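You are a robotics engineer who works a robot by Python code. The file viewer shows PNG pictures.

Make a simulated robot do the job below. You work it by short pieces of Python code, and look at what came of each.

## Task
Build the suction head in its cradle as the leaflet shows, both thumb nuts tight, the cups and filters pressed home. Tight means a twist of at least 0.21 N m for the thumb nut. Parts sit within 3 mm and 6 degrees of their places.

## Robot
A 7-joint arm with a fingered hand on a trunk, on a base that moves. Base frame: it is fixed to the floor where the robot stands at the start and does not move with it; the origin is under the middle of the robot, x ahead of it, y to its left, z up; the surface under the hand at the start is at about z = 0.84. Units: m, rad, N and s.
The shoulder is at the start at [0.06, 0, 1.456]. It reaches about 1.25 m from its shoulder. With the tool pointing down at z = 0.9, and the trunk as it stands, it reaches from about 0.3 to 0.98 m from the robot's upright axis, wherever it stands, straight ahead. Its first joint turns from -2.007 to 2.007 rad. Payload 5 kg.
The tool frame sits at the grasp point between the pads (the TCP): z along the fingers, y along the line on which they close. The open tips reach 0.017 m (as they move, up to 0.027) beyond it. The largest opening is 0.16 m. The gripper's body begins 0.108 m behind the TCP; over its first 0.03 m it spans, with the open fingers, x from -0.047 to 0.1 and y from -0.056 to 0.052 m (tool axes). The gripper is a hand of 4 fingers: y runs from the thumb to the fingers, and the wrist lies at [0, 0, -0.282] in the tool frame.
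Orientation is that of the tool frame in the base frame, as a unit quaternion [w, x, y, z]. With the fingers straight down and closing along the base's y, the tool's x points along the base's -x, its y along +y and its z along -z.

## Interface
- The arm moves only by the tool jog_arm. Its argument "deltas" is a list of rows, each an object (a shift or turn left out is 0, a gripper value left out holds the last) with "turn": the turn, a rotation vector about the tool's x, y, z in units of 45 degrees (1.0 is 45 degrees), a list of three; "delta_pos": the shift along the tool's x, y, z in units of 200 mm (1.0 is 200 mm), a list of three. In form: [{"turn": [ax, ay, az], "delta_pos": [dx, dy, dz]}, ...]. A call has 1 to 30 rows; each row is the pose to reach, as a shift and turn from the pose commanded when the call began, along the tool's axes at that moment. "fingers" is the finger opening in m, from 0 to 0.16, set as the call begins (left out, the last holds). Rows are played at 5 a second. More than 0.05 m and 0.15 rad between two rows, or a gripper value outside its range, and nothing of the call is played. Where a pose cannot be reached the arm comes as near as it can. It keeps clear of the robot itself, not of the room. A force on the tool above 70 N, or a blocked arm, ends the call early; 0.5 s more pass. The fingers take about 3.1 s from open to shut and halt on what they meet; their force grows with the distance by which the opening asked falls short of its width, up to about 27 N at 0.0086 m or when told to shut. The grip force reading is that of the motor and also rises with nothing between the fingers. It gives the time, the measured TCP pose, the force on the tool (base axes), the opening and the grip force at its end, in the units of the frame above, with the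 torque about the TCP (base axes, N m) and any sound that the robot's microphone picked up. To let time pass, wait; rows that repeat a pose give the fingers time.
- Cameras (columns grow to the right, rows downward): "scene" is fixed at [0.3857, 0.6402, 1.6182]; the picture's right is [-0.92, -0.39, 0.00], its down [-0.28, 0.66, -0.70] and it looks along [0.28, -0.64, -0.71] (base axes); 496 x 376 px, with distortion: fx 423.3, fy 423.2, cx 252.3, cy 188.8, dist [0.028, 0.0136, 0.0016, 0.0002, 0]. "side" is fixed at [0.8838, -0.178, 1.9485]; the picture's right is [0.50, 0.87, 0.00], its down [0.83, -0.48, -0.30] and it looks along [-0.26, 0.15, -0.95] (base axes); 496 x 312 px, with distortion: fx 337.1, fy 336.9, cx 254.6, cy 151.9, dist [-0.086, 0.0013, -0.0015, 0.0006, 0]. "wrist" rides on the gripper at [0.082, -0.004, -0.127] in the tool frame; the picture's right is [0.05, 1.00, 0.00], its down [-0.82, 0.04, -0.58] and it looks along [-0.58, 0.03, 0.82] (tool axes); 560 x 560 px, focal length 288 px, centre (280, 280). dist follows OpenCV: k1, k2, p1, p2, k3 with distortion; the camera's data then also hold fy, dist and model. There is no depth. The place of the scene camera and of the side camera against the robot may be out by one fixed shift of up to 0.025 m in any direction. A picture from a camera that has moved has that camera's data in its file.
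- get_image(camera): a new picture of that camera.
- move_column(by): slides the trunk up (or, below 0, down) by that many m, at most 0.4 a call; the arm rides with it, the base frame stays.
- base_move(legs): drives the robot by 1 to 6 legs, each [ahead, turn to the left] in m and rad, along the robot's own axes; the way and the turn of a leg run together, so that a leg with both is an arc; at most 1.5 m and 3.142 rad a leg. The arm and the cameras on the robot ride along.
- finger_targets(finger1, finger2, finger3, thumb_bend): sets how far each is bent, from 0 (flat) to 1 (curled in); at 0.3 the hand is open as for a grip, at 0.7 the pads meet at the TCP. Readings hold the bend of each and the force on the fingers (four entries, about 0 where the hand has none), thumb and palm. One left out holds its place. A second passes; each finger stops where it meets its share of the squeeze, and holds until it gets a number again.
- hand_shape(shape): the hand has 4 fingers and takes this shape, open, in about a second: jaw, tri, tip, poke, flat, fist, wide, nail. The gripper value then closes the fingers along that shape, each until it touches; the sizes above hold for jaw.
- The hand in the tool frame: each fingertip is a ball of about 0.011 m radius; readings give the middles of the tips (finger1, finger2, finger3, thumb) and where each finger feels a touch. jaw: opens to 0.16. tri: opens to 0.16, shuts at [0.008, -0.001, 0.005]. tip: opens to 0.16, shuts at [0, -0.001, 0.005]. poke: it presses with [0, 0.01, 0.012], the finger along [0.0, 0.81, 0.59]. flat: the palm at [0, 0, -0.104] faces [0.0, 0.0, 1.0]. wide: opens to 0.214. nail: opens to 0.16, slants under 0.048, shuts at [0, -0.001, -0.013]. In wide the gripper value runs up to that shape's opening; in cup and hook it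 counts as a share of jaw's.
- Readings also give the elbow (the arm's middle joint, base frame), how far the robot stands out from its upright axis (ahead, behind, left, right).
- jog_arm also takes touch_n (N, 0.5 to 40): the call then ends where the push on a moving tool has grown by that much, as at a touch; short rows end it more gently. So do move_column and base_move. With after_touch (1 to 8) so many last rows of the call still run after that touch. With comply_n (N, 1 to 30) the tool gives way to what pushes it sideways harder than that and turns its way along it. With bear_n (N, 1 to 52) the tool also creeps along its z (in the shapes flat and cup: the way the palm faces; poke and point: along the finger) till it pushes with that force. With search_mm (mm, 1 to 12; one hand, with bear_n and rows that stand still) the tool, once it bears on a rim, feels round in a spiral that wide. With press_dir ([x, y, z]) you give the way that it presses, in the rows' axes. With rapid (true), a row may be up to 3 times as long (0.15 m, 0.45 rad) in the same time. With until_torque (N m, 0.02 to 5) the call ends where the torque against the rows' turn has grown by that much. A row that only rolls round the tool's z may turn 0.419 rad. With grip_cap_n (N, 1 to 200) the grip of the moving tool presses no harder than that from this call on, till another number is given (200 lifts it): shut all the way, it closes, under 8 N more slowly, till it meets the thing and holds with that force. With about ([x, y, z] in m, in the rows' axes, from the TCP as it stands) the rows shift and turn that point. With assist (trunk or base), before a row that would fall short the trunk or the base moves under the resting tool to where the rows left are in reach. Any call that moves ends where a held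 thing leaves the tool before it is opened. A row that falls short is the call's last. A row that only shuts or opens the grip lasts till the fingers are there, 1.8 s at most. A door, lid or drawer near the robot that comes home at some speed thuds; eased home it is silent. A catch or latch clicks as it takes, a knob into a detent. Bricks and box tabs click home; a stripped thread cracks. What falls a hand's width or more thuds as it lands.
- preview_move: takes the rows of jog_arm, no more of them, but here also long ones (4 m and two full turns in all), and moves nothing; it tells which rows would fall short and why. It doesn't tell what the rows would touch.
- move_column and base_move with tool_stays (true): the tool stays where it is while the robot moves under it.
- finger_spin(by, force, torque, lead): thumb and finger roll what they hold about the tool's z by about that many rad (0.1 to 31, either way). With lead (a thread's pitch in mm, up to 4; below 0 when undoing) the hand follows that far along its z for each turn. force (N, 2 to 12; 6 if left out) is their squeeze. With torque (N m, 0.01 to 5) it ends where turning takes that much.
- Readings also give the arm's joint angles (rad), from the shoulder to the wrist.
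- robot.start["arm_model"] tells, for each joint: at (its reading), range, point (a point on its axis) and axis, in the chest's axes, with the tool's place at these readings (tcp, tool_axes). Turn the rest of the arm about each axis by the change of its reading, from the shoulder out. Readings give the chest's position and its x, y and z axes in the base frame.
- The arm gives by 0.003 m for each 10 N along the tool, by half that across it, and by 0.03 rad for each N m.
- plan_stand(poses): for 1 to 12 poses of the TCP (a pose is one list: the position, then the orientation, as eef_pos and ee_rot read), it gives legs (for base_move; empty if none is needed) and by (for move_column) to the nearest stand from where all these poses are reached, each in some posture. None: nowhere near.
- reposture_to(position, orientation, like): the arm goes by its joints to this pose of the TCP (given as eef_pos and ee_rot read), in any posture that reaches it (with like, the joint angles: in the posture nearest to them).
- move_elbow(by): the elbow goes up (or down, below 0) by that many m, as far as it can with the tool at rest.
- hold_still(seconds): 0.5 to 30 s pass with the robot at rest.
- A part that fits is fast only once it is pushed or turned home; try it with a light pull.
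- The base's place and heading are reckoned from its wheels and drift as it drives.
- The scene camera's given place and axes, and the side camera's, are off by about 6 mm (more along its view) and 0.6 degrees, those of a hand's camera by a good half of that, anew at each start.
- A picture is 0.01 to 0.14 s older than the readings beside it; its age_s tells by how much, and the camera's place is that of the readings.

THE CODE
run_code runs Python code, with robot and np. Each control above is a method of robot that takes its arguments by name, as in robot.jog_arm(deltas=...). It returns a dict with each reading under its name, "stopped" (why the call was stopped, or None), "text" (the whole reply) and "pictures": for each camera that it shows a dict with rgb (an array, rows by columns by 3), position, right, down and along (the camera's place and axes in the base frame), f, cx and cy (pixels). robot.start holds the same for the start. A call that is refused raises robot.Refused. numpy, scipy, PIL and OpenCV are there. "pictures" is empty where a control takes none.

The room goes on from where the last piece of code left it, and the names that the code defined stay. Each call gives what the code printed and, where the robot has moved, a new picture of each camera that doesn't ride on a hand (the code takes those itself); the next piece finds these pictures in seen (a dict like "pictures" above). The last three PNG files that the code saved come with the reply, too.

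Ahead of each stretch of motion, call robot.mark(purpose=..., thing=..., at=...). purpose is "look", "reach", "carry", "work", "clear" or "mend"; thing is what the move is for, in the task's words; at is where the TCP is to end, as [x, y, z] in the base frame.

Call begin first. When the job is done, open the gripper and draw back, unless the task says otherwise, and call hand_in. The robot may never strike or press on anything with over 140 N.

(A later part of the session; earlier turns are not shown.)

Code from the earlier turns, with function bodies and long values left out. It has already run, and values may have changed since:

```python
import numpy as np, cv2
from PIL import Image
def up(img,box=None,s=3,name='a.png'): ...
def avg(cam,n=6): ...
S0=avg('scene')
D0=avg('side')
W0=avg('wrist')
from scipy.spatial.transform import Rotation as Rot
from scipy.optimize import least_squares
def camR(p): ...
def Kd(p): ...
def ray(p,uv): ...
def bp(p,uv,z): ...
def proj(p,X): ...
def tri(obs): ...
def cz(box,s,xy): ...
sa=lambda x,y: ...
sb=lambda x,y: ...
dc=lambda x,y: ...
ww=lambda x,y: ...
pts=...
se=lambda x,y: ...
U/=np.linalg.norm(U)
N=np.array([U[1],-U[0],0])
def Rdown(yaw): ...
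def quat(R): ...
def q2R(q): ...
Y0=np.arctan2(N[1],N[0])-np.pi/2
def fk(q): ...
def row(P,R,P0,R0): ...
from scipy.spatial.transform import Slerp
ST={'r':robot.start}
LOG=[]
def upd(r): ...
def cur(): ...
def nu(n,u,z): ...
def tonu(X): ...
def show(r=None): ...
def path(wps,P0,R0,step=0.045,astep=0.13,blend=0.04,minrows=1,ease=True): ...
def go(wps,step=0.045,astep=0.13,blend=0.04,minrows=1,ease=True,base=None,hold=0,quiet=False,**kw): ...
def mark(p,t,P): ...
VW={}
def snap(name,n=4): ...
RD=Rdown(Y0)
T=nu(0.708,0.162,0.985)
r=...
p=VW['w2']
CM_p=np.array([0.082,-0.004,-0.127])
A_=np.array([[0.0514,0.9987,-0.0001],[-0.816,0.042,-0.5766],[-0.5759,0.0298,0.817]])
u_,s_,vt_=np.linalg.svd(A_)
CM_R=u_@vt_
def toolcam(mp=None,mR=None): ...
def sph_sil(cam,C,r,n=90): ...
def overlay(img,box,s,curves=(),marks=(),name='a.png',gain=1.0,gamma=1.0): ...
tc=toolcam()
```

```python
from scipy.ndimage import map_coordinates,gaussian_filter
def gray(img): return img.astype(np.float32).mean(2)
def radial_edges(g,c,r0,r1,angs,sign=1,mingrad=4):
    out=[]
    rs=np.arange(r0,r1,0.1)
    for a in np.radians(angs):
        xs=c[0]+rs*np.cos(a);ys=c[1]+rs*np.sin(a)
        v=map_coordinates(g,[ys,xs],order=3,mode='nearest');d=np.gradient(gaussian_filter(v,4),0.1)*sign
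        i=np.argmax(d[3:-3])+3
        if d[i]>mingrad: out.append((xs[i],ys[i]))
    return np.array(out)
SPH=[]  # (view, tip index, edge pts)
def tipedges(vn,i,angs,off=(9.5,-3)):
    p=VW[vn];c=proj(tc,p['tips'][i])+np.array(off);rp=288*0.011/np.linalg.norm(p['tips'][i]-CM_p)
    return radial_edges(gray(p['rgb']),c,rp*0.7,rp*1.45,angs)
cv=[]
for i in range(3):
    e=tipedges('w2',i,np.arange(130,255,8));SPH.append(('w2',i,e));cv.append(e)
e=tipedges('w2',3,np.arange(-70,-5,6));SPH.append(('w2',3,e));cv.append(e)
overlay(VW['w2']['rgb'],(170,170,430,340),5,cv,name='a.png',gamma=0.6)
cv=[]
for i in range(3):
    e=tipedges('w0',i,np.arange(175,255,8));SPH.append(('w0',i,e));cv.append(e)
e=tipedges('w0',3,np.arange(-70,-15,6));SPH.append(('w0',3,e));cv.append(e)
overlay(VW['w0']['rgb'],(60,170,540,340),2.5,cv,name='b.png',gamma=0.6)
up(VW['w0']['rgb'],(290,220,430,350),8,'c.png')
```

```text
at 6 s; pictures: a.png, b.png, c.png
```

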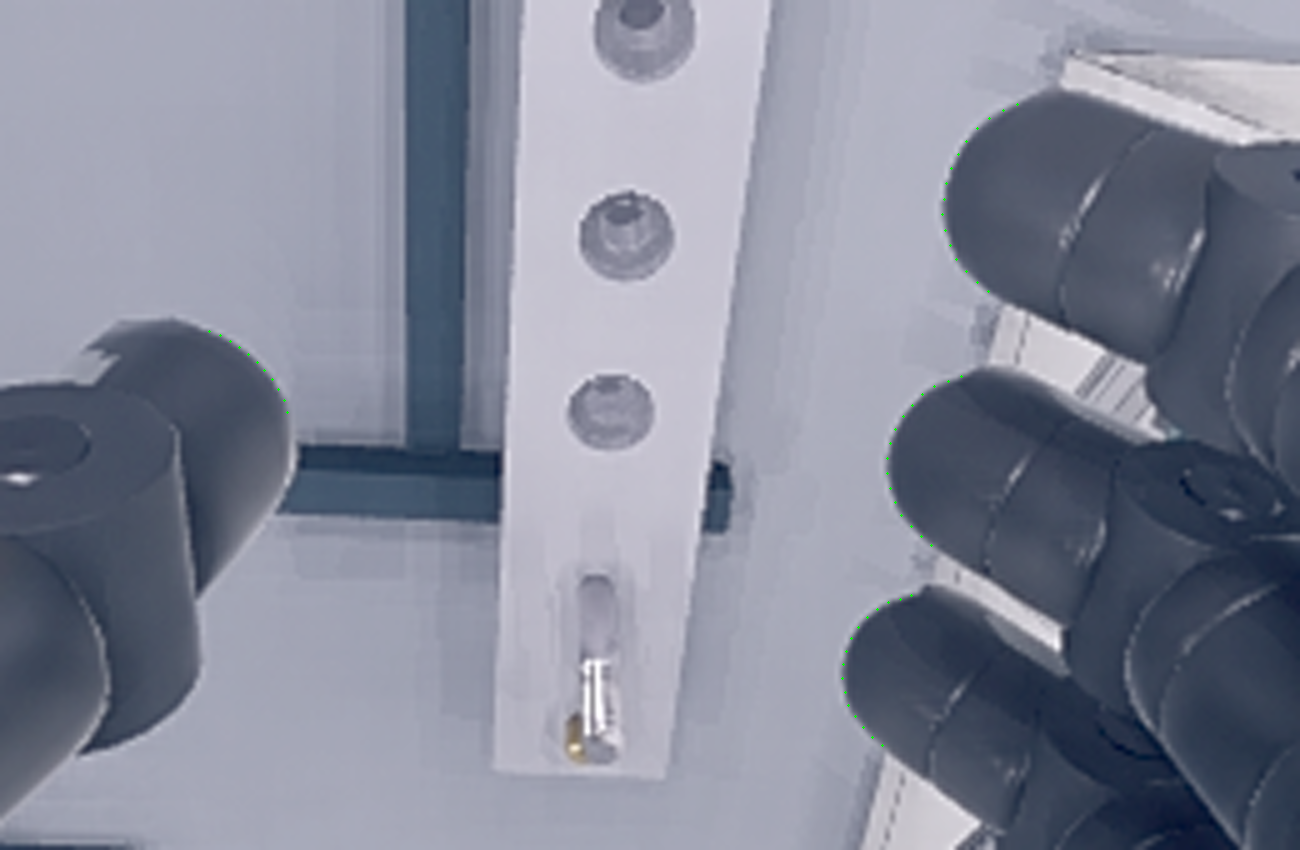

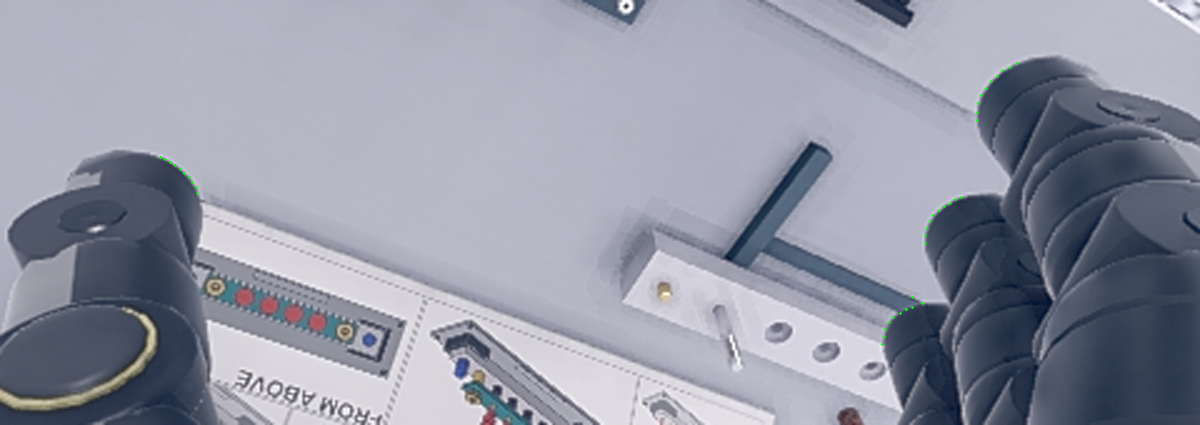

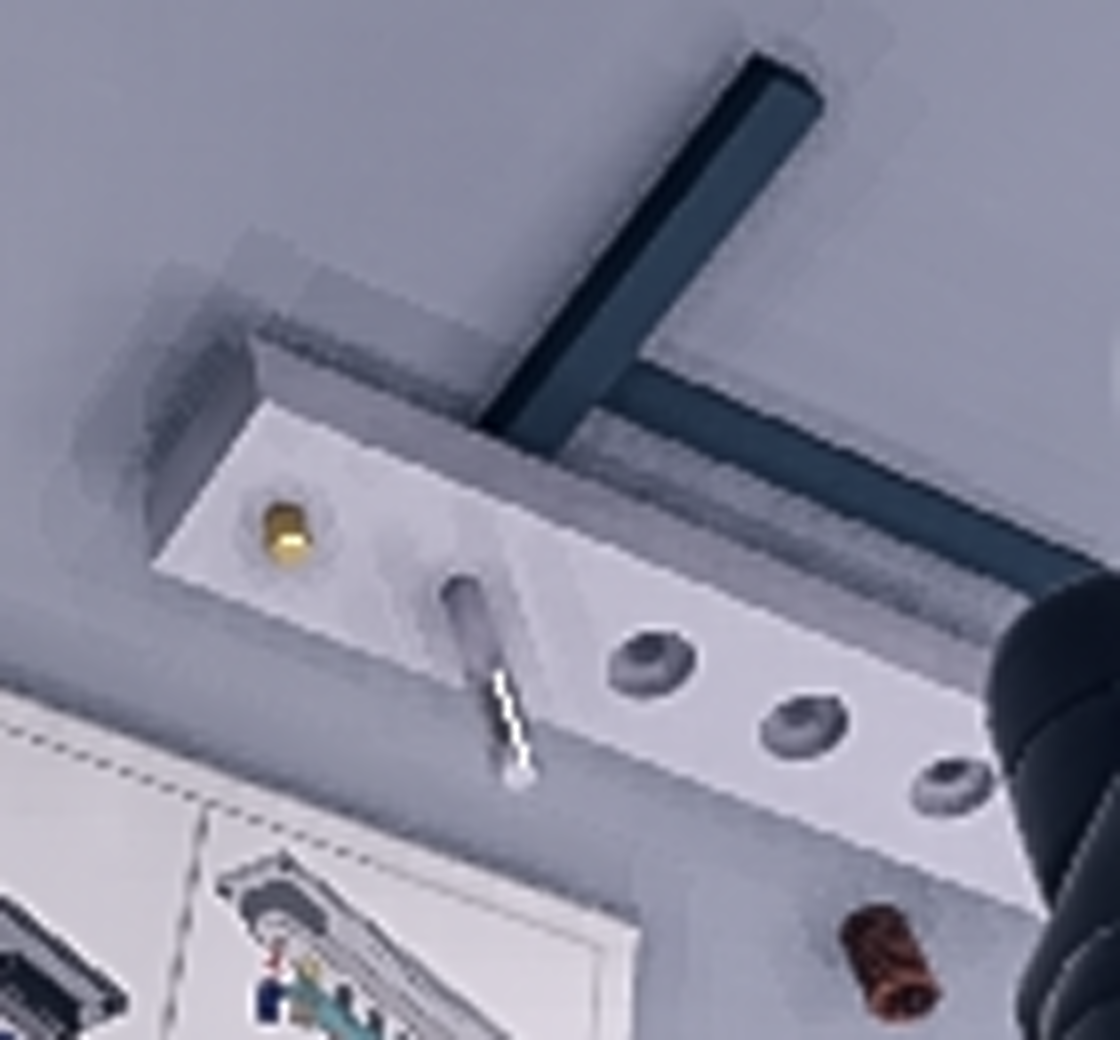

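```python
BASE=np.array([0.1205,-0.0018,1.4552]);HEAD=0.0
def fkw(q):
    P,R=fk(q);return P+BASE,R
def camtoolR(p): 
    M=camR(p).T@CM_R;u_,s_,vt_=np.linalg.svd(M);return u_@vt_
for k in ['w0','w1','w2']:
    VW[k]['R']=camtoolR(VW[k]);print(k,np.degrees(Rot.from_matrix(VW[k]['R']@(RD if k=='w2' else Rdown(0)).T).as_rotvec()))
VW['w0']['P']=np.array([0.5109,-0.3213,1.0780]);VW['w1']['P']=np.array([0.6314,-0.3213,1.0780]);VW['w2']['P']=nu(0.7062,0.1602,0.9863)
OBS={}
vn=lambda p:'S' if p is S0 else 'D' if p is D0 else 'w0'
for k,o in pts.items(): OBS[k]=[(vn(p),np.array(uv),0.4) for p,uv in o]
def add(k,v,uv,s=0.3):
    OBS[k]=[o for o in OBS.get(k,[]) if o[0]!=v]+[(v,np.array(uv,float),s)]
c0=lambda x,y:cz((290,220),8,(x,y)); c1=lambda x,y:cz((300,0),4,(x,y)); a2=lambda x,y:cz((240,20),6,(x,y)); b2=lambda x,y:cz((170,180),5,(x,y)); t0=lambda x,y:cz((130,0),4,(x,y))
add('h1','w0',c0(652,663));add('h2','w0',c0(805,726));add('h3','w0',c0(952,786));add('studR','w0',c0(519,773));add('brown','w0',c0(910,998),.5)
add('tB1','w0',t0(721,688));add('cr_d','w0',t0(947,648));add('tB2','w0',t0(977,199));add('tB4','w0',t0(75,357))
add('barRn','w0',c0(268,402));add('barRf','w0',c0(153,565));add('barRnb','w0',c0(250,334),.6)
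add('h1','w1',c1(376,915));add('h2','w1',c1(466,959));add('h3','w1',c1(550,1001),.6);add('studR','w1',c1(308,930));add('tB1','w1',c1(96,165));add('cr_d','w1',c1(383,100))
add('barRn','w1',c1(150,724));add('barRf','w1',c1(80,846));add('barRnb','w1',c1(143,697),.6);add('nipR','w1',c1(163,818),.5);add('lfBL','w1',c1(351,1124),.5);add('lfBR','w1',ww(196,306),.6)
add('h4','w2',a2(380,637));add('h3','w2',a2(354,935));add('h2','w2',b2(627,185));add('h1','w2',b2(611,361));add('studL','w2',a2(465,177));add('studR','w2',b2(600,698));add('brown','w2',a2(856,578))
add('barRn','w2',b2(494,720));add('barRf','w2',b2(666,728));add('tB1','w2',b2(114,832));add('tB4','w2',ww(412,841),.5);add('lfBR','w2',ww(642,843),.6)
add('barRn','S',sb(543,184),.5);add('barRf','S',sb(495,152),.5);add('barLf','S',sb(79,412),.5);add('barLn','S',sb(131,451),.5)
add('barRn','D',dc(129,506),.5);add('barRf','D',dc(135,570),.5);add('barLf','D',dc(607,508),.5);add('barLn','D',dc(597,446),.5)
OBS['nipR']=[(v,uv,0.8) for v,uv,s in OBS['nipR']]
FIX={'S':S0,'D':D0}
SOL={'mp':np.zeros(3),'mr':np.zeros(3),'S':np.zeros(6),'D':np.zeros(6),'rad':np.array([0.011,0.012]),'v':{},'X':{}}
def rv(x): return Rot.from_rotvec(x).as_matrix()
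def mount(sol=None):
    sol=sol or SOL;return CM_p+sol['mp'],CM_R@rv(sol['mr']).T
def vpose(v,sol=None):
    sol=sol or SOL;d=sol['v'].get(v,np.zeros(6));return VW[v]['P']+d[:3],rv(d[3:])@VW[v]['R']
def wcam(P,R,sol=None):
    mp,mR=mount(sol);M=mR@R.T
    return {'position':P+R@mp,'right':M[0],'down':M[1],'along':M[2],'f':288.,'cx':280.,'cy':280.}
def cam(v,sol=None):
    sol=sol or SOL
    if v in FIX:
        p=FIX[v];M=camR(p)@rv(sol[v][3:]).T;q={k:x for k,x in p.items() if k!='rgb'}
        q.update(position=p['position']+sol[v][:3],right=M[0],down=M[1],along=M[2]);return q
    return wcam(*vpose(v,sol),sol)
def fproj(c,X):
    Y=(np.atleast_2d(X)-c['position'])@camR(c).T;x=Y[:,0]/Y[:,2];y=Y[:,1]/Y[:,2]
    if 'dist' in c:
        k1,k2,p1,p2,k3=c['dist'];r2=x*x+y*y;f=1+k1*r2+k2*r2*r2
        x,y=x*f+2*p1*x*y+p2*(r2+2*x*x),y*f+p1*(r2+2*y*y)+2*p2*x*y
    return np.c_[c['f']*x+c['cx'],c.get('fy',c['f'])*y+c['cy']]
EXTRA=[]
def BA(verbose=True):
    names=[k for k,o in OBS.items() if len(o)>=2];views=sorted({o[0] for k in names for o in OBS[k] if o[0] not in FIX})
    for k in names:
        if k not in SOL['X']: SOL['X'][k]=tri([(cam(v),uv) for v,uv,s in OBS[k]])[0]
    x0=np.r_[SOL['mp'],SOL['mr'],SOL['S'],SOL['D'],SOL['rad'],np.concatenate([SOL['v'].get(v,np.zeros(6)) for v in views]),np.concatenate([SOL['X'][k] for k in names])]
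    byv={}
    for i,k in enumerate(names):
        for v,uv,s in OBS[k]: byv.setdefault(v,[]).append((i,uv[0],uv[1],s))
    byv={v:np.array(a) for v,a in byv.items()}
    def unpack(x):
        s={'mp':x[:3],'mr':x[3:6],'S':x[6:12],'D':x[12:18],'rad':x[18:20]};o=20
        s['v']={v:x[o+6*i:o+6*i+6] for i,v in enumerate(views)};o+=6*len(views)
        s['XX']=x[o:].reshape(-1,3);s['X']=dict(zip(names,s['XX']));return s
    def res(x):
        s=unpack(x);r=[s['mp']/0.004,s['mr']/0.007,(s['S'][:3]+s['D'][:3])/2/0.015,(s['S'][:3]-s['D'][:3])/0.011,s['S'][3:]/0.011,s['D'][3:]/0.011,(s['rad']-[0.011,0.012])/0.0007]
        for v in views: r+=[s['v'][v][:3]/VW[v].get('sp',0.0006),s['v'][v][3:]/0.0007]
        for v,a in byv.items():
            r.append(((fproj(cam(v,s),s['XX'][a[:,0].astype(int)])-a[:,1:3])/a[:,3:4]).ravel())
        mp,mR=mount(s)
        for v,i,e in SPH:
            C=mR@(VW[v]['tips'][i]-mp);L=np.linalg.norm(C);d=np.c_[(e-280)/288,np.ones(len(e))];d/=np.linalg.norm(d,axis=1)[:,None]
            r.append((np.arccos(d@C/L)-np.arcsin(s['rad'][int(i==3)]/L))*288/(0.9*np.sqrt(len(e)/2)))
        for f in EXTRA: r.append(np.atleast_1d(f(s)))
        return np.concatenate(r)
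    o=least_squares(res,x0,x_scale=1e-3,loss='soft_l1',f_scale=2.0)
    s=unpack(o.x)
    for k in ['mp','mr','S','D','rad']: SOL[k]=s[k].copy()
    SOL['v'].update({k:v.copy() for k,v in s['v'].items()});SOL['X'].update({k:v.copy() for k,v in s['X'].items()})
    sd=np.sqrt(np.diag(np.linalg.inv(o.jac.T@o.jac)));sd=unpack(sd)
    print('cost',round(o.cost,1),'n',len(o.fun),'mount mm',s['mp']*1e3,'+-',sd['mp']*1e3,'deg',np.degrees(s['mr']),'+-',np.degrees(sd['mr']),'rad',s['rad'])
    if verbose:
        print('S',s['S'],'D',s['D'])
        for v in views: print(v,np.round(s['v'][v][:3]*1e3,2),np.round(np.degrees(s['v'][v][3:]),3))
        for k in names: print(k,tonu(s['X'][k]),np.round(sd['X'][k]*1e3,1),{v:np.round(fproj(cam(v),s['X'][k])[0]-uv,1).tolist() for v,uv,_ in OBS[k] if np.abs(fproj(cam(v),s['X'][k])[0]-uv).max()>0.7})
def level(keys,sig=0.0002):
    def f(s):
        z=np.array([s['X'][k][2] for k in keys if k in s['X']]);return (z-z.mean())/sig
    return f
EXTRA+= [level(['cr_a','cr_b','cr_c','cr_d']),level(['tA1','tA2','tA3','tA4','tB1','tB2','tB4']),level(['h1','h2','h3','h4','barRn','barRf','barLf','barLn']),level(['studL','studR']),level(['p1','p2','p3','p4','p5','p6']),level(['cup1','cup2','cup3','cup4']),level(['nut1','nut2']),level(['sp1','sp2']),level(['s1','s2','s3','s4']),level(['f1','f2']),level(['st1','st2','st3','st4'])]
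BA()
```

```text
w0 [-0. -0. -0.]
w1 [0.0026 0.0121 0.0029]
w2 [0.1054 0.2241 0.0113]
cost 36.8 n 456 mount mm [-1.369  -4.2533  0.2483] +- [0.5922 0.7344 0.8059] deg [-0.0404 -0.2522  0.0942] +- [0.1197 0.1146 0.1657] rad [0.0105 0.0123]
S [ 0.0041 -0.0067 -0.0174 -0.0035  0.0035 -0.0005] D [ 0.0005 -0.0024 -0.014  -0.0054 -0.0047 -0.0036]
w0 [-0.51 -0.05  0.22] [ 0.007 -0.004 -0.007]
w1 [ 0.52  0.13 -0.26] [-0.001 -0.    -0.002]
w2 [-0.01 -0.07  0.06] [0.    0.003 0.01 ]
cr_a [0.5552 0.3273 0.8482] [1.5 1.5 1.3] {}
cr_b [0.4753 0.3269 0.8482] [1.6 1.6 1.3] {}
cr_c [ 0.4748 -0.0108  0.8482] [1.  1.  1.3] {}
cr_d [ 0.5548 -0.0115  0.8482] [0.8 0.8 1.3] {}
tA1 [0.6448 0.3768 0.846 ] [1.5 1.5 1.2] {}
tA2 [0.4659 0.3764 0.846 ] [1.7 1.7 1.2] {}
tA3 [0.4662 0.6161 0.846 ] [2.2 2.2 1.2] {}
tA4 [0.6465 0.6162 0.846 ] [2.1 2.1 1.2] {}
tB1 [ 0.5935 -0.0657  0.8461] [0.8 0.7 1.2] {}
tB2 [ 0.4657 -0.0651  0.846 ] [1.  1.  1.2] {}
nipR [0.7159 0.0243 0.8783] [1.1 0.9 2.1] {}
nipL [0.716  0.2906 0.8799] [1.3 1.4 1.9] {}
h1 [0.7157 0.1037 0.8732] [0.6 0.5 1.1] {}
h2 [0.7159 0.1395 0.8732] [0.6 0.6 1.1] {}
h3 [0.716  0.175  0.8732] [0.7 0.6 1.1] {}
h4 [0.716  0.211  0.8732] [0.7 0.7 1.1] {}
studR [0.7156 0.0615 0.9217] [0.5 0.5 1. ] {}
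studL [0.7164 0.2526 0.9218] [0.8 0.8 1. ] {}
nut1 [0.5985 0.5227 0.8607] [1.9 1.9 1.7] {}
nut2 [0.6049 0.5776 0.8607] [2.  2.  1.7] {}
sp1 [0.5991 0.4598 0.8718] [1.7 1.7 1.7] {}
sp2 [0.4981 0.5604 0.8718] [2.1 2.  1.7] {}
cup1 [0.5419 0.4523 0.8732] [1.7 1.8 1.5] {}
cup2 [0.5421 0.5001 0.8732] [1.9 1.9 1.5] {}
cup3 [0.5429 0.5475 0.8733] [2.  2.  1.5] {}
cup4 [0.5431 0.5956 0.8732] [2.1 2.1 1.5] {}
s1 [0.6168 0.4197 0.8663] [1.6 1.6 1.5] {}
s2 [0.5754 0.4095 0.8663] [1.6 1.6 1.5] {}
s3 [0.5414 0.4095 0.8663] [1.6 1.7 1.5] {}
s4 [0.4905 0.4159 0.8663] [1.7 1.7 1.5] {}
f1 [ 0.5171 -0.1224  0.8742] [1.  0.9 1.7] {}
f2 [ 0.5261 -0.16    0.8743] [1.  1.  1.7] {}
st1 [ 0.5702 -0.0891  0.9143] [0.8 0.8 1.5] {}
st2 [ 0.5701 -0.1357  0.9143] [0.9 0.9 1.5] {}
st3 [ 0.569  -0.1851  0.9143] [1.  1.  1.5] {}
st4 [ 0.569  -0.2329  0.9143] [1.1 1.2 1.5] {}
p1 [0.9556 0.3392 0.8474] [1.7 1.7 1.8] {}
p2 [0.9577 0.3805 0.8474] [1.8 1.7 1.8] {}
p3 [0.9596 0.4166 0.8474] [1.9 1.8 1.8] {}
p4 [0.9609 0.4524 0.8474] [2.  1.9 1.8] {}
p5 [0.9626 0.4882 0.8474] [2.1 2.  1.8] {}
p6 [0.9644 0.5302 0.8474] [2.2 2.1 1.8] {}
lfBL [0.7959 0.1667 0.8437] [1.  0.8 1.7] {'w0': [-0.1, 1.6], 'w1': [-0.1, -1.1]}
lfTL [0.9481 0.1653 1.1017] [1.5 1.5 1.8] {}
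lfBR [ 0.7943 -0.2525  0.8436] [1.1 1.7 1.9] {}
brown [0.7769 0.2192 0.8608] [0.9 0.7 1.6] {}
tB4 [ 0.5927 -0.2573  0.846 ] [1.1 1.2 1.2] {}
barRn [0.6958 0.0083 0.8732] [0.5 0.5 1.1] {}
barRf [0.7356 0.0081 0.8733] [0.6 0.5 1.1] {}
barRnb [0.6933 0.007  0.8558] [1.5 1.1 3.7] {}
barLf [0.7358 0.3065 0.8732] [1.5 1.6 1.1] {}
barLn [0.6966 0.3061 0.8732] [1.5 1.5 1.1] {}
at 6 s; pictures: none, as the robot has not moved
```

```python
def ortho(v,n0,n1,u0,u1,z,res=0.0002,gamma=1.0,gain=1.0,grid=0.01,img=None,c=None):
    # picture on the plane z; columns = n, rows = -u
    c=c or cam(v);img=(FIX[v] if v in FIX else VW[v])['rgb'] if img is None else img
    ns=np.arange(n0,n1,res);us=np.arange(u1,u0,-res);nn,uu=np.meshgrid(ns,us)
    X=nn.reshape(-1,1)*N+uu.reshape(-1,1)*U+np.array([0,0,z]);uv=fproj(c,X).astype(np.float32)
    im=cv2.remap(img,uv[:,0].reshape(nn.shape),uv[:,1].reshape(nn.shape),cv2.INTER_CUBIC)
    im=np.ascontiguousarray(np.clip(255*(im*gain/255.)**gamma,0,255).astype(np.uint8))
    if grid:
        for g in np.arange(np.ceil(n0/grid),n1/grid):
            x=int(round((g*grid-n0)/res));cv2.line(im,(x,0),(x,8),(0,255,0),1);cv2.putText(im,'%d'%round(g*grid*1000),(x-12,22),0,0.4,(0,255,0),1)
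        for g in np.arange(np.ceil(u0/grid),u1/grid):
            y=int(round((u1-g*grid)/res));cv2.line(im,(0,y),(8,y),(0,255,0),1);cv2.putText(im,'%d'%round(g*grid*1000),(10,y+4),0,0.4,(0,255,0),1)
    return im
def save(im,name): Image.fromarray(im).save(name)
overlay(VW['w0']['rgb'],(365,90,475,190),9,name='a.png',gamma=0.5,gain=2)
overlay(VW['w1']['rgb'],(400,0,500,60),9,name='b.png',gamma=0.5,gain=2)
overlay(S0['rgb'],(240,155,370,255),8,name='c.png',gamma=0.5,gain=2)
```

```text
at 6 s; pictures: a.png, b.png, c.png
```

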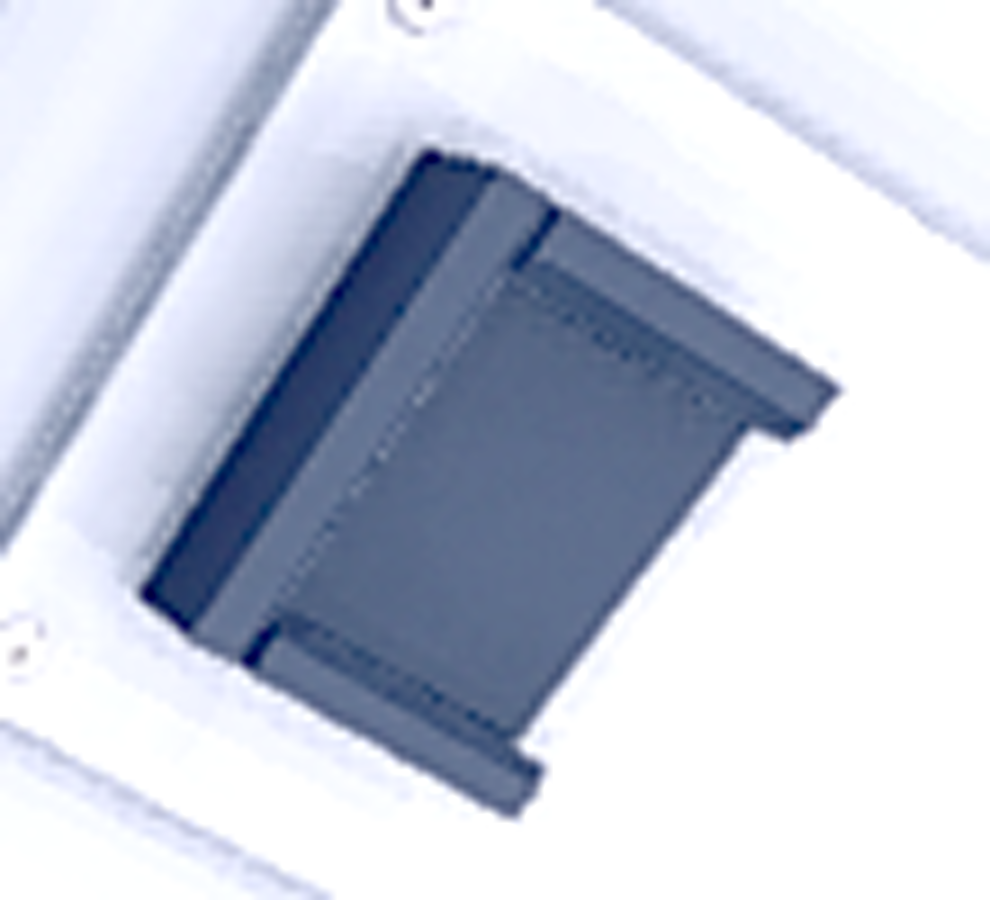

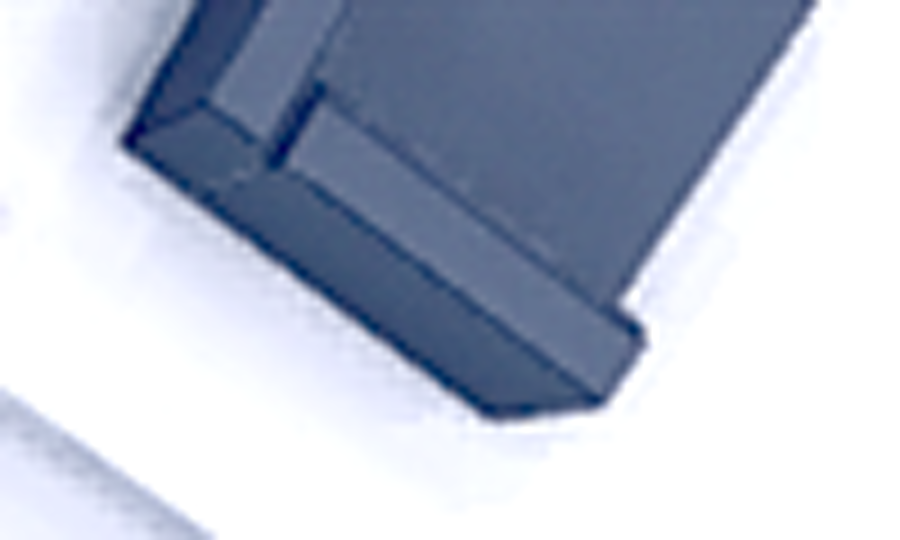

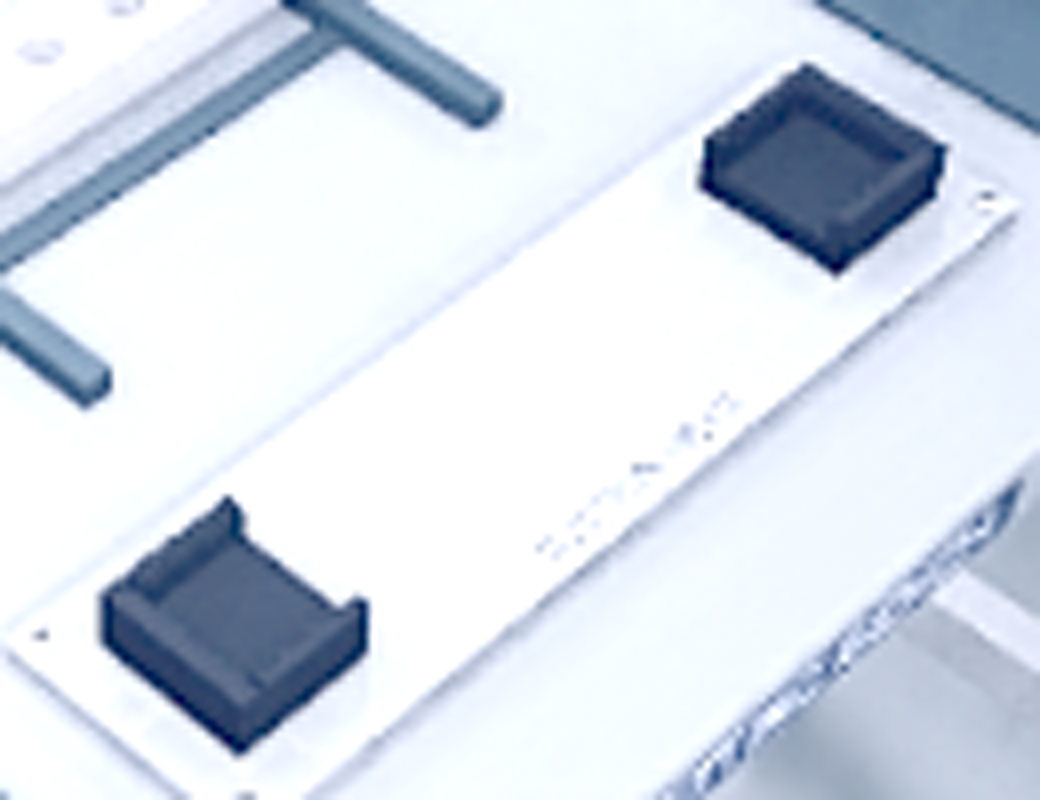

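```python
e0=lambda x,y:cz((365,90),9,(x,y)); e1=lambda x,y:cz((400,0),9,(x,y)); es=lambda x,y:cz((240,155),8,(x,y))
add('pkR_fo_in','w0',e0(516,820));add('pkR_fo_in','w1',e1(604,405));add('pkR_fo_in','S',es(704,142),.5)
add('pkR_fi_in','w0',e0(548,768));add('pkR_fi_in','w1',e1(650,340))
add('pkR_fo_end','w0',e0(192,636),.5);add('pkR_fo_end','w1',e1(207,101));add('pkR_fo_end','S',es(806,61),.5)
add('pkR_fo_endb','w0',e0(137,595));add('pkR_fo_endb','w1',e1(119,143))
add('pkR_fl','w0',e0(517,741));add('pkR_fl','w1',e1(619,301))
add('pkR_no_end','w0',e0(497,170),.5);add('pkR_no_end','S',es(948,147),.5)
BA(False)
for k in SOL['X']:
    if k.startswith('pk') or k.startswith('cr'): print(k,tonu(SOL['X'][k]))
zt=SOL['X']['pkR_fo_in'][2]
for nm,xy in [('near outer in',(843,391)),('near inner in',(808,433)),('near inner corner',(522,262)),('far inner corner',(272,622)),('endwall inner near',(552,207)),('endwall inner far',(243,660))]:
    print(nm,tonu(bp(cam('w0'),e0(*xy),zt)))
for nm,xy in [('Lfar outer in',(228,495)),('Lfar outer end',(101,594)),('Lnear outer in',(368,599)),('Lnear outer end',(240,704))]:
    print(nm,tonu(bp(cam('S'),es(*xy),zt)))
add('rail1','w0',c0(825,102));add('rail1','w1',c1(496,534));add('rail1b','w0',c0(754,48));add('rail1b','w1',c1(452,507));add('xr','w0',c0(640,359));add('xr','w1',c1(366,728));add('xr','w2',b2(405,397))
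for k in ['rail1','rail1b','xr']: print(k,tonu(tri([(cam(v),uv) for v,uv,s in OBS[k]])[0]))
```

```text
cost 40.0 n 484 mount mm [-1.3732 -4.2782  0.2484] +- [0.5922 0.7313 0.8057] deg [-0.0441 -0.2511  0.0896] +- [0.1193 0.114  0.1655] rad [0.0105 0.0123]
cr_a [0.5554 0.3273 0.8482]
cr_b [0.4755 0.3269 0.8481]
cr_c [ 0.4748 -0.0108  0.8481]
cr_d [ 0.5548 -0.0115  0.8481]
pkR_fo_in [0.5427 0.0507 0.869 ]
pkR_fi_in [0.5361 0.0523 0.8654]
pkR_fo_end [ 0.5427 -0.0012  0.8702]
pkR_fo_endb [ 0.5427 -0.0009  0.8473]
pkR_fl [0.5351 0.0472 0.8648]
pkR_no_end [ 0.4878 -0.0009  0.8704]
near outer in [0.4878 0.0515 0.869 ]
near inner in [0.4929 0.0512 0.869 ]
near inner corner [0.4936 0.0086 0.869 ]
far inner corner [0.5369 0.0076 0.869 ]
endwall inner near [0.4879 0.0079 0.869 ]
endwall inner far [0.542  0.0072 0.869 ]
Lfar outer in [0.5438 0.2645 0.869 ]
Lfar outer end [0.543  0.3158 0.869 ]
Lnear outer in [0.4903 0.2638 0.869 ]
Lnear outer end [0.4896 0.3154 0.869 ]
rail1 [0.6146 0.074  0.8496]
rail1b [0.6141 0.0625 0.84  ]
xr [0.6731 0.0774 0.8461]
at 6 s; pictures: none, as the robot has not moved
```

```python
def getR():
    p=robot.get_image(camera='wrist')['pictures']['wrist'];return camtoolR(p)
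EST={'P':vpose('w2')[0],'R':vpose('w2')[1]}
def cur(): return EST['P'].copy(),EST['R'].copy()
def meas(r=None):
    r=r or ST['r'];return (np.array(r['eef_pos'])+fkw(r['joint angles'])[0])/2
def show(r=None):
    r=r or ST['r']
    rvv=np.degrees(Rot.from_matrix(EST['R']@RD.T).as_rotvec())
    F=np.array(r['contact_force']);T=np.array(r['torque'])
    print('t',r['t'],'est',tonu(EST['P']),'eef-est',np.round(tonu(np.array(r['eef_pos'])-EST['P'])*1e3,1),'fk-est',np.round(tonu(fkw(r['joint angles'])[0]-EST['P'])*1e3,1),'rot',np.round(tonu(rvv),2),'F',np.round(tonu(F),1),'T',np.round(tonu(T),2),'w',r['gripper_width'],'gf',r['gripper_force'],'ff',r.get('finger forces'),'stop',r['stopped'])
    for l in r['text'].split('\n'):
        if not l.startswith(('t:','eef_pos','ee_rot','contact_force','torque:','gripper_','shape','bend','finger forces','fingertips','joint','elbow','robot x','stands out','chest','trunk')): print('   >',l)
    if abs(r['trunk travel left (down, up)'][1]-0.179)>0.0015: print('   trunk',r['trunk travel left (down, up)'])
def go(wps,step=0.045,astep=0.13,blend=0.04,minrows=1,ease=True,hold=0,**kw):
    P0,R0=cur()
    ps=path(wps,P0,R0,step,astep,blend,minrows,ease);ps+= [ps[-1]]*hold
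    assert len(ps)<=30,len(ps)
    r=upd(robot.jog_arm(deltas=[row(P,R,P0,R0) for P,R in ps],**kw))
    EST['P'],EST['R']=ps[-1][0].copy(),ps[-1][1].copy()
    if r['stopped'] or 'bear_n' in kw: EST['P']=meas(r)
    LOG[-1]['est']=cur();show(r);return r
def grip(wd,n=1,**kw):
    r=upd(robot.jog_arm(deltas=[{}]*n,fingers=wd,**kw));show(r);return r
def snap(name,n=4):
    p=avg('wrist',n);p['P']=EST['P'].copy();p['R']=camtoolR(p);p['tips']=np.array(ST['r']['fingertips']);VW[name]=p
    print(name,'cam-est',np.round(tonu(p['position']-p['R']@CM_p-p['P'])*1e3,1),'Rerr deg',np.round(tonu(np.degrees(Rot.from_matrix(p['R']@EST['R'].T).as_rotvec())),2));return p
def RY(deg): return Rdown(Y0+np.radians(deg))
T=nu(0.7169,0.1573,0.870);mark('reach','bar of the suction head',T)
go([(nu(0.7169,0.1573,0.93),RY(-0.24)),(T,RY(-0.24))],step=0.035)
snap('w3')
grip(0.0)
snap('w4');print(ST['r']['fingertips'])
up(VW['w3']['rgb'],None,2,'a.png');up(VW['w4']['rgb'],None,2,'b.png')
```

```text
t 7.2 est [0.7169 0.1573 0.87  ] eef-est [-0.7  2.5 -0.1] fk-est [ 0.8 -0.7 -0.6] rot [ 0.    0.   -0.24] F [0.7 0.1 1. ] T [-0.05  0.01 -0.04] w 0.0643 gf 0.0 ff [0.0, 0.0, 0.1, 0.0, 0.0, 0.0] stop None
w3 cam-est [1.5 1.6 0.4] Rerr deg [-0.13 -0.46  0.24]
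t 8.9 est [0.7169 0.1573 0.87  ] eef-est [-1.1  2.4 -0.4] fk-est [ 1.4 -1.  -0.6] rot [ 0.    0.   -0.24] F [-1.6 -0.  -0.3] T [-0.02 -0.02 -0.02] w 0.0343 gf 27.1 ff [6.8, 6.7, 6.6, 0.1, 21.6, 0.0] stop None
   > mean force: [-0.13, -0.04, 0.04]
   > touch: [[0.0302, 0.0188, 0.0057], [-0.0001, 0.0191, 0.006], [-0.0299, 0.0194, 0.0064], [-0.0003, -0.021, 0.0045]]
w4 cam-est [1.1 1.5 0.1] Rerr deg [-0.09 -0.51  0.19]
[[0.0298, 0.0268, 0.0061], [-0.0001, 0.0274, 0.0066], [-0.0296, 0.0266, 0.0059], [0.0001, -0.031, 0.0031]]
at 9 s; pictures: scene, side, a.png, b.png
```

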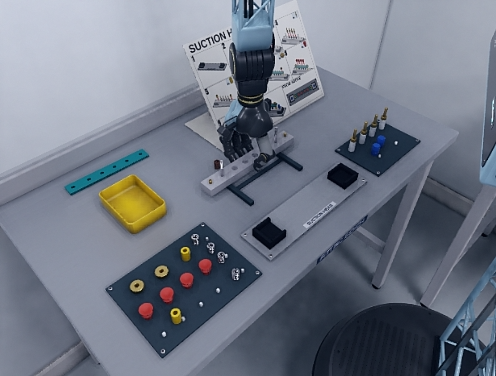

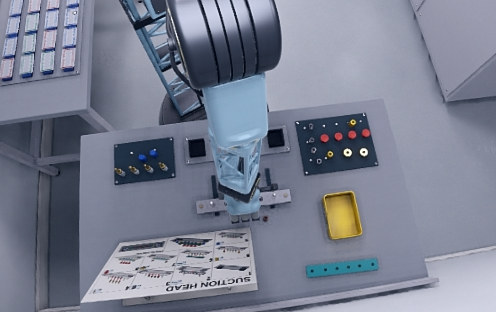

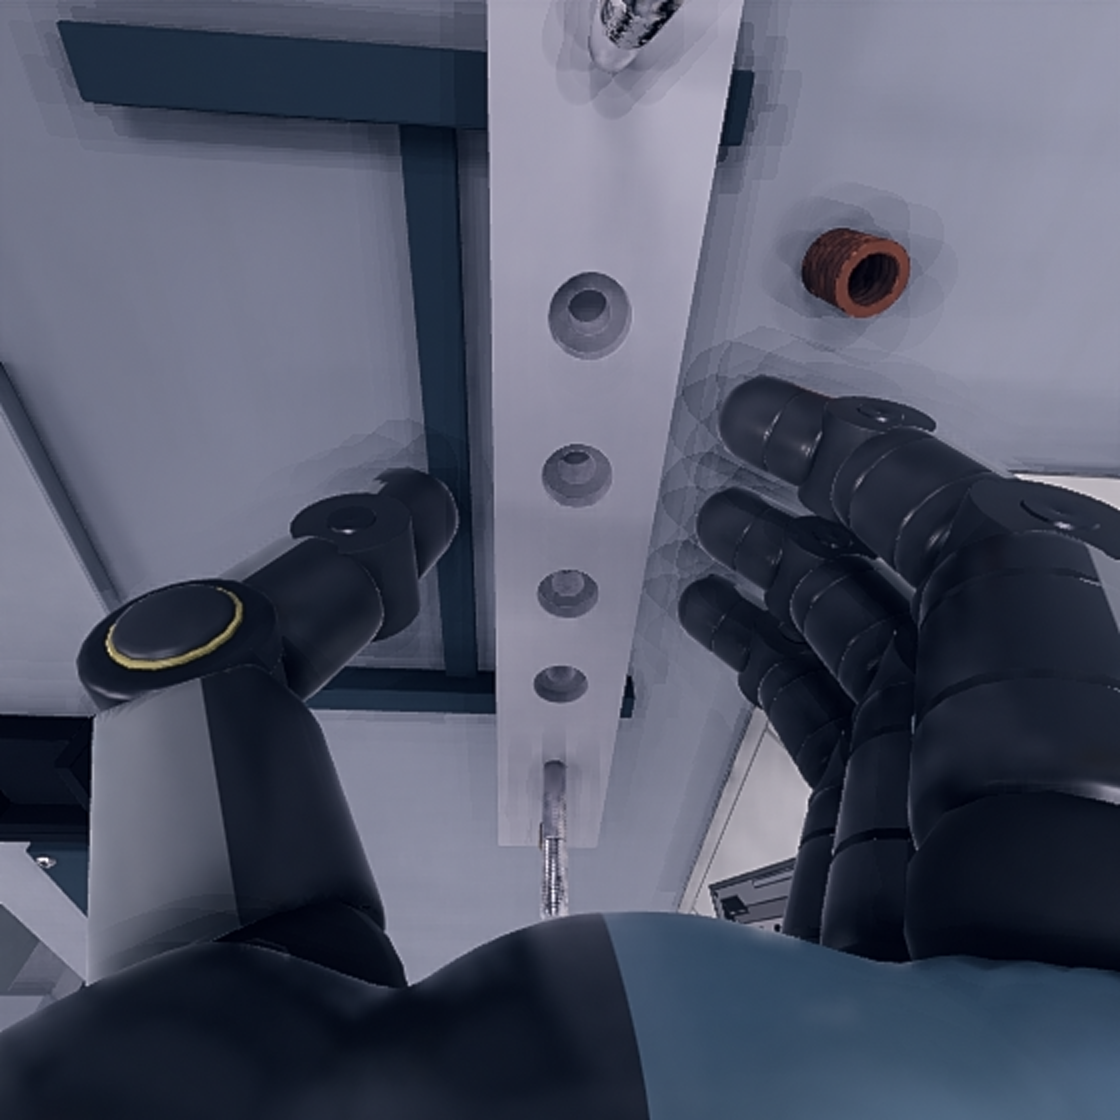

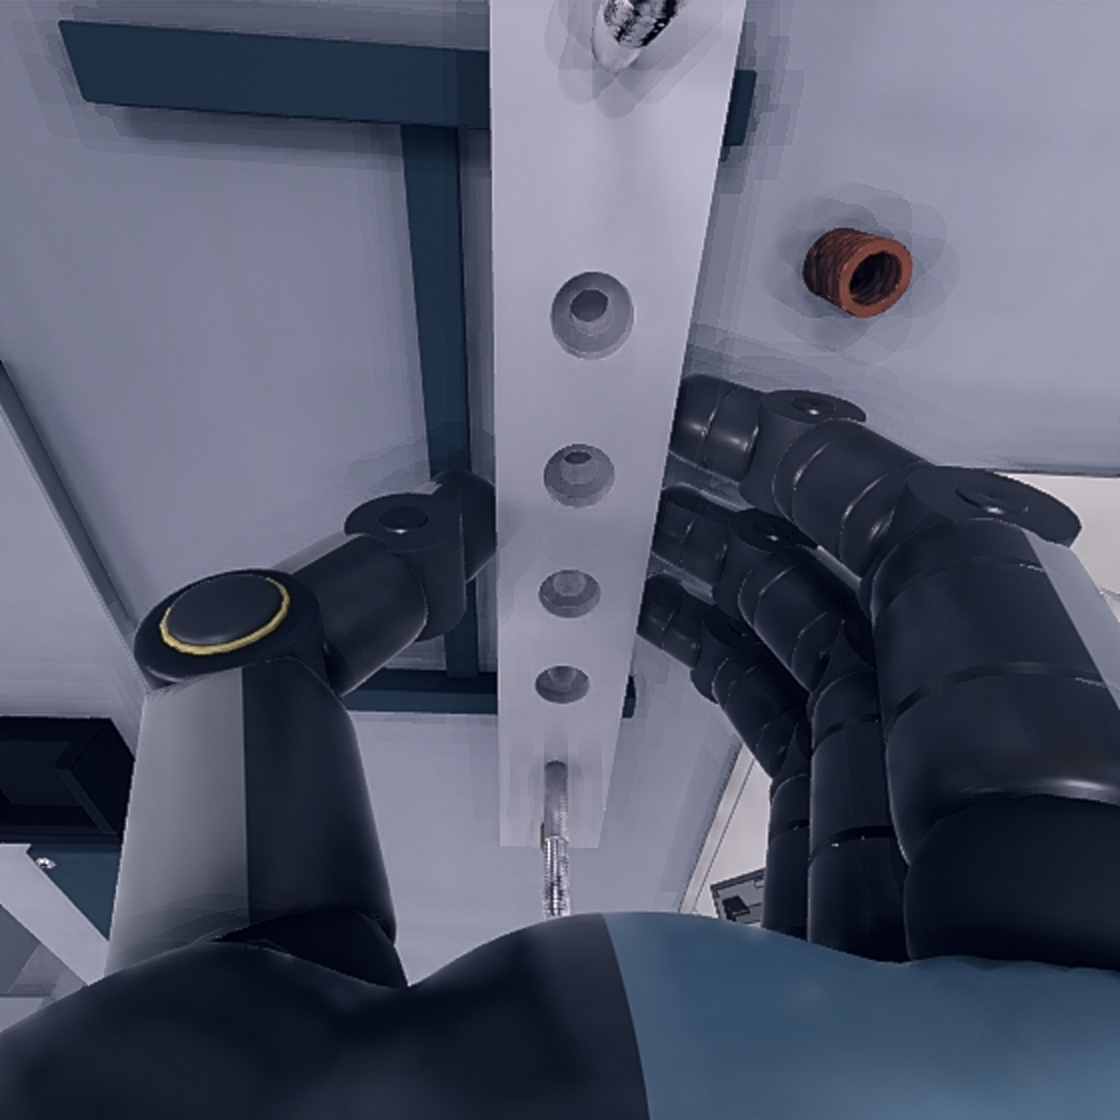

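```python
def circ3(X,r,n=72,a0=0,a1=360):
    t=np.radians(np.linspace(a0,a1,n,endpoint=False));return X+r*(np.outer(np.cos(t),N)+np.outer(np.sin(t),U))
def bpz(c,uv,z):
    uv=np.atleast_2d(uv);d=np.c_[(uv[:,0]-c['cx'])/c['f'],(uv[:,1]-c['cy'])/c['f'],np.ones(len(uv))]@camR(c)
    return c['position']+d*((z-c['position'][2])/d[:,2])[:,None]
def fitcirc(c,g,X,r,sign=1,win=0.002,angs=None,fixr=False,iters=2,mingrad=1.5):
    # horizontal circle near X; sign=1: brighter outside. angles: 0=+n, 90=+u
    angs=np.arange(0,360,6) if angs is None else np.array(angs);X=np.array(X,float)
    for it in range(iters):
        E=[];rs=np.arange(max(r-win,0.0003),r+win,0.00005)
        for a in np.radians(angs):
            d=np.cos(a)*N+np.sin(a)*U;uv=fproj(c,X+np.outer(rs,d))
            if uv.min()<1 or uv.max()>558: continue
            v=map_coordinates(g,[uv[:,1],uv[:,0]],order=1);px=np.linalg.norm(uv[1]-uv[0])
            dv=np.gradient(gaussian_filter(v,0.5/px,mode='nearest'),px);dv=np.abs(dv) if sign==0 else dv*sign
            i=np.argmax(dv)
            if 1<i<len(rs)-2 and dv[i]>mingrad: E.append(X+rs[i]*d)
        E=np.array(E)
        if len(E)<5: return X,r,E,9
        f=lambda x:(np.linalg.norm(E[:,:2]-x[:2],axis=1)-(r if fixr else x[2]))/0.0002
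        o=least_squares(f,[X[0],X[1],r],loss='cauchy',x_scale=1e-3)
        X[:2]=o.x[:2];r=r if fixr else o.x[2];win=max(win*0.6,0.001)
    return X,r,E,np.median(np.abs(o.fun))*0.2
cv=[]
for v,ks in [('w2',['h1','h2','h3','h4']),('w3',['h1','h2','h3','h4']),('w1',['h1','h2']),('w0',['h1','h2'])]:
    g=gray(VW[v]['rgb'])
    for k in ks:
        X,r,E,e=fitcirc(cam(v),g,SOL['X'][k],0.0083,1,0.003,iters=3)
        print(v,k,tonu(X),round(r,5),len(E),round(e,3));add(k,v,fproj(cam(v),X)[0],0.2 if v in('w2','w3') else 0.3)
        if v=='w3': cv.append(fproj(cam(v),circ3(X,r)))
overlay(VW['w3']['rgb'],(230,120,350,440),4,cv,name='a.png')
overlay(VW['w3']['rgb'],(0,0,560,560),2,[fproj(cam('w3'),np.array([SOL['X'][k] for k in ['barRn','barRf','tB1','brown','lfBL','lfBR']]))],name='b.png',gamma=0.7)
```

```text
w2 h1 [0.7158 0.1032 0.8732] 0.00836 60 0.088
w2 h2 [0.7159 0.139  0.8732] 0.00841 60 0.101
w2 h3 [0.7159 0.1748 0.8732] 0.0084 60 0.116
w2 h4 [0.716  0.2107 0.8732] 0.00837 60 0.077
w3 h1 [0.7154 0.1027 0.8732] 0.00842 60 0.06
w3 h2 [0.7156 0.1388 0.8732] 0.00844 60 0.07
w3 h3 [0.7157 0.1748 0.8732] 0.00837 60 0.068
w3 h4 [0.7159 0.2107 0.8732] 0.00837 60 0.05
w1 h1 [0.7162 0.1036 0.8732] 0.00834 60 0.15
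w1 h2 [0.7164 0.1397 0.8732] 0.00821 60 0.091
w0 h1 [0.716  0.1036 0.8732] 0.00814 60 0.114
w0 h2 [0.7163 0.1393 0.8732] 0.00826 60 0.087
at 9 s; pictures: a.png, b.png
```

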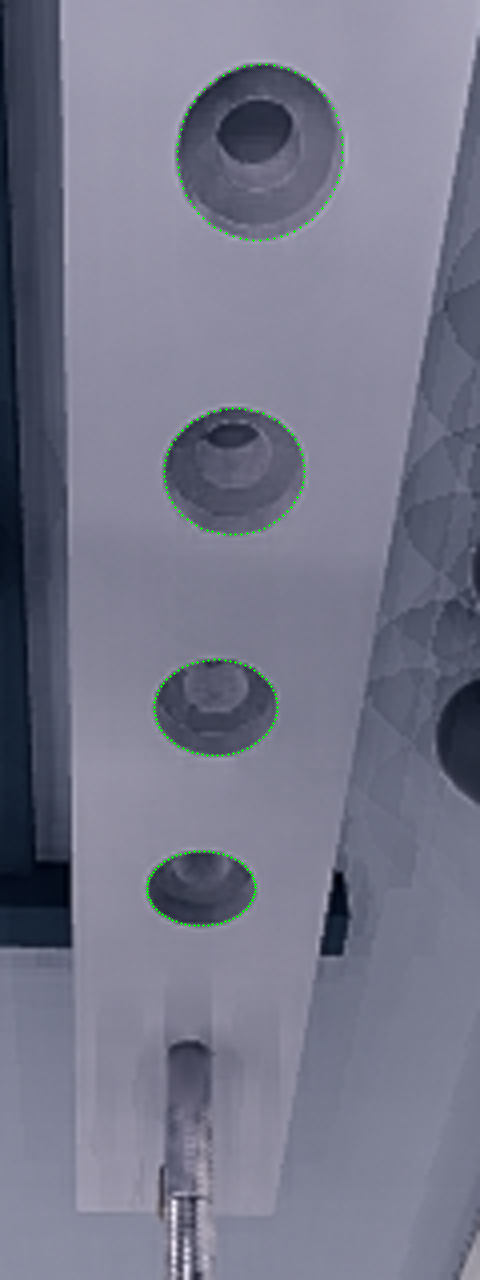

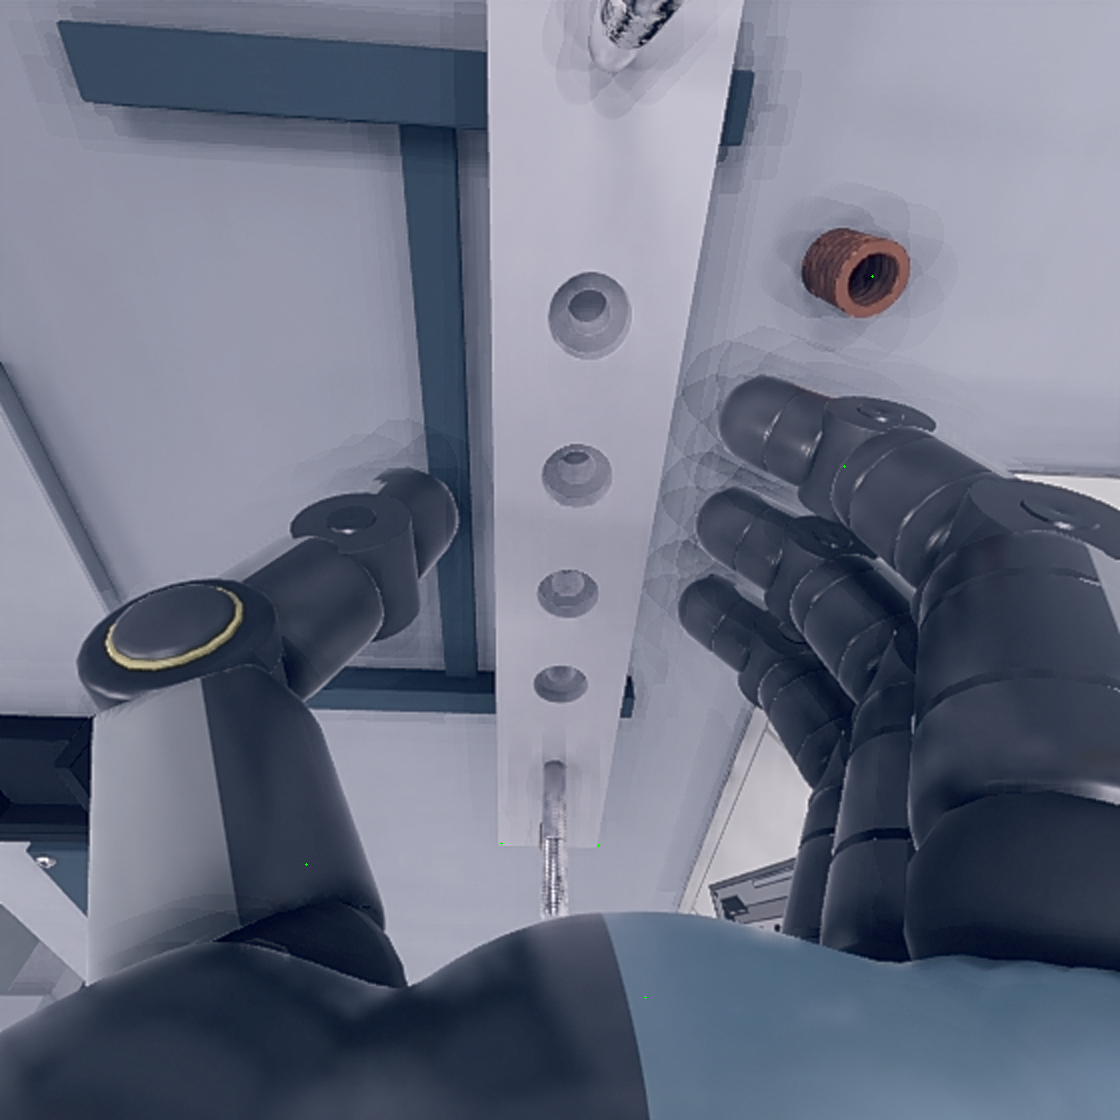

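```python
add('barRn','w3',ww(498,844),.5);add('barRf','w3',ww(598,849),.5);add('brown','w3',ww(873,276),.4)
BA(False)
T=nu(0.5167,0.1585,0.899);mark('carry','bar into the cradle',nu(0.5167,0.1585,0.878))
go([(nu(0.7169,0.1573,0.915),RY(-0.24)),(nu(0.5167,0.1585,0.925),RY(-0.2)),(T,RY(-0.2))],step=0.03,blend=0.03,hold=1)
p=snap('w5');print(ST['r']['fingertips'])
overlay(p['rgb'],(0,0,560,560),2,[fproj(cam('w5'),np.array([SOL['X'][k] for k in SOL['X'] if k.startswith(('cr','pk','tB','f','st'))]))],name='a.png',gamma=0.7)
overlay(p['rgb'],(200,330,360,470),7,[fproj(cam('w5'),np.array([SOL['X'][k] for k in SOL['X'] if k.startswith(('cr','pk','tB'))]))],name='b.png',gamma=0.5)
```

```text
cost 52.7 n 518 mount mm [-1.5771 -3.9669  0.2819] +- [0.5568 0.7177 0.7575] deg [ 0.0252 -0.2277  0.0681] +- [0.113  0.1009 0.1624] rad [0.0105 0.0124]
t 11.4 est [0.5167 0.1585 0.899 ] eef-est [ 0.7  1.2 -0.5] fk-est [ 0.3 -0.1 -3.8] rot [ 0.   0.  -0.2] F [ 0.2 -1.1 -7.3] T [ 0.03  0.01 -0.05] w 0.0336 gf 27.0 ff [8.3, 8.4, 8.3, 0.0, 24.8, 0.0] stop None
   > touch: [[0.0295, 0.0197, 0.0064], [0.0, 0.0181, 0.007], [-0.0301, 0.0184, 0.006], [0.0004, -0.0216, 0.004]]
w5 cam-est [ 0.7  1.8 -0.5] Rerr deg [-0.21 -0.16  0.23]
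[[0.0298, 0.0268, 0.0061], [-0.0001, 0.0274, 0.0066], [-0.0296, 0.0266, 0.0059], [0.0002, -0.0294, 0.0038]]
at 11 s; pictures: scene, side, a.png, b.png
```

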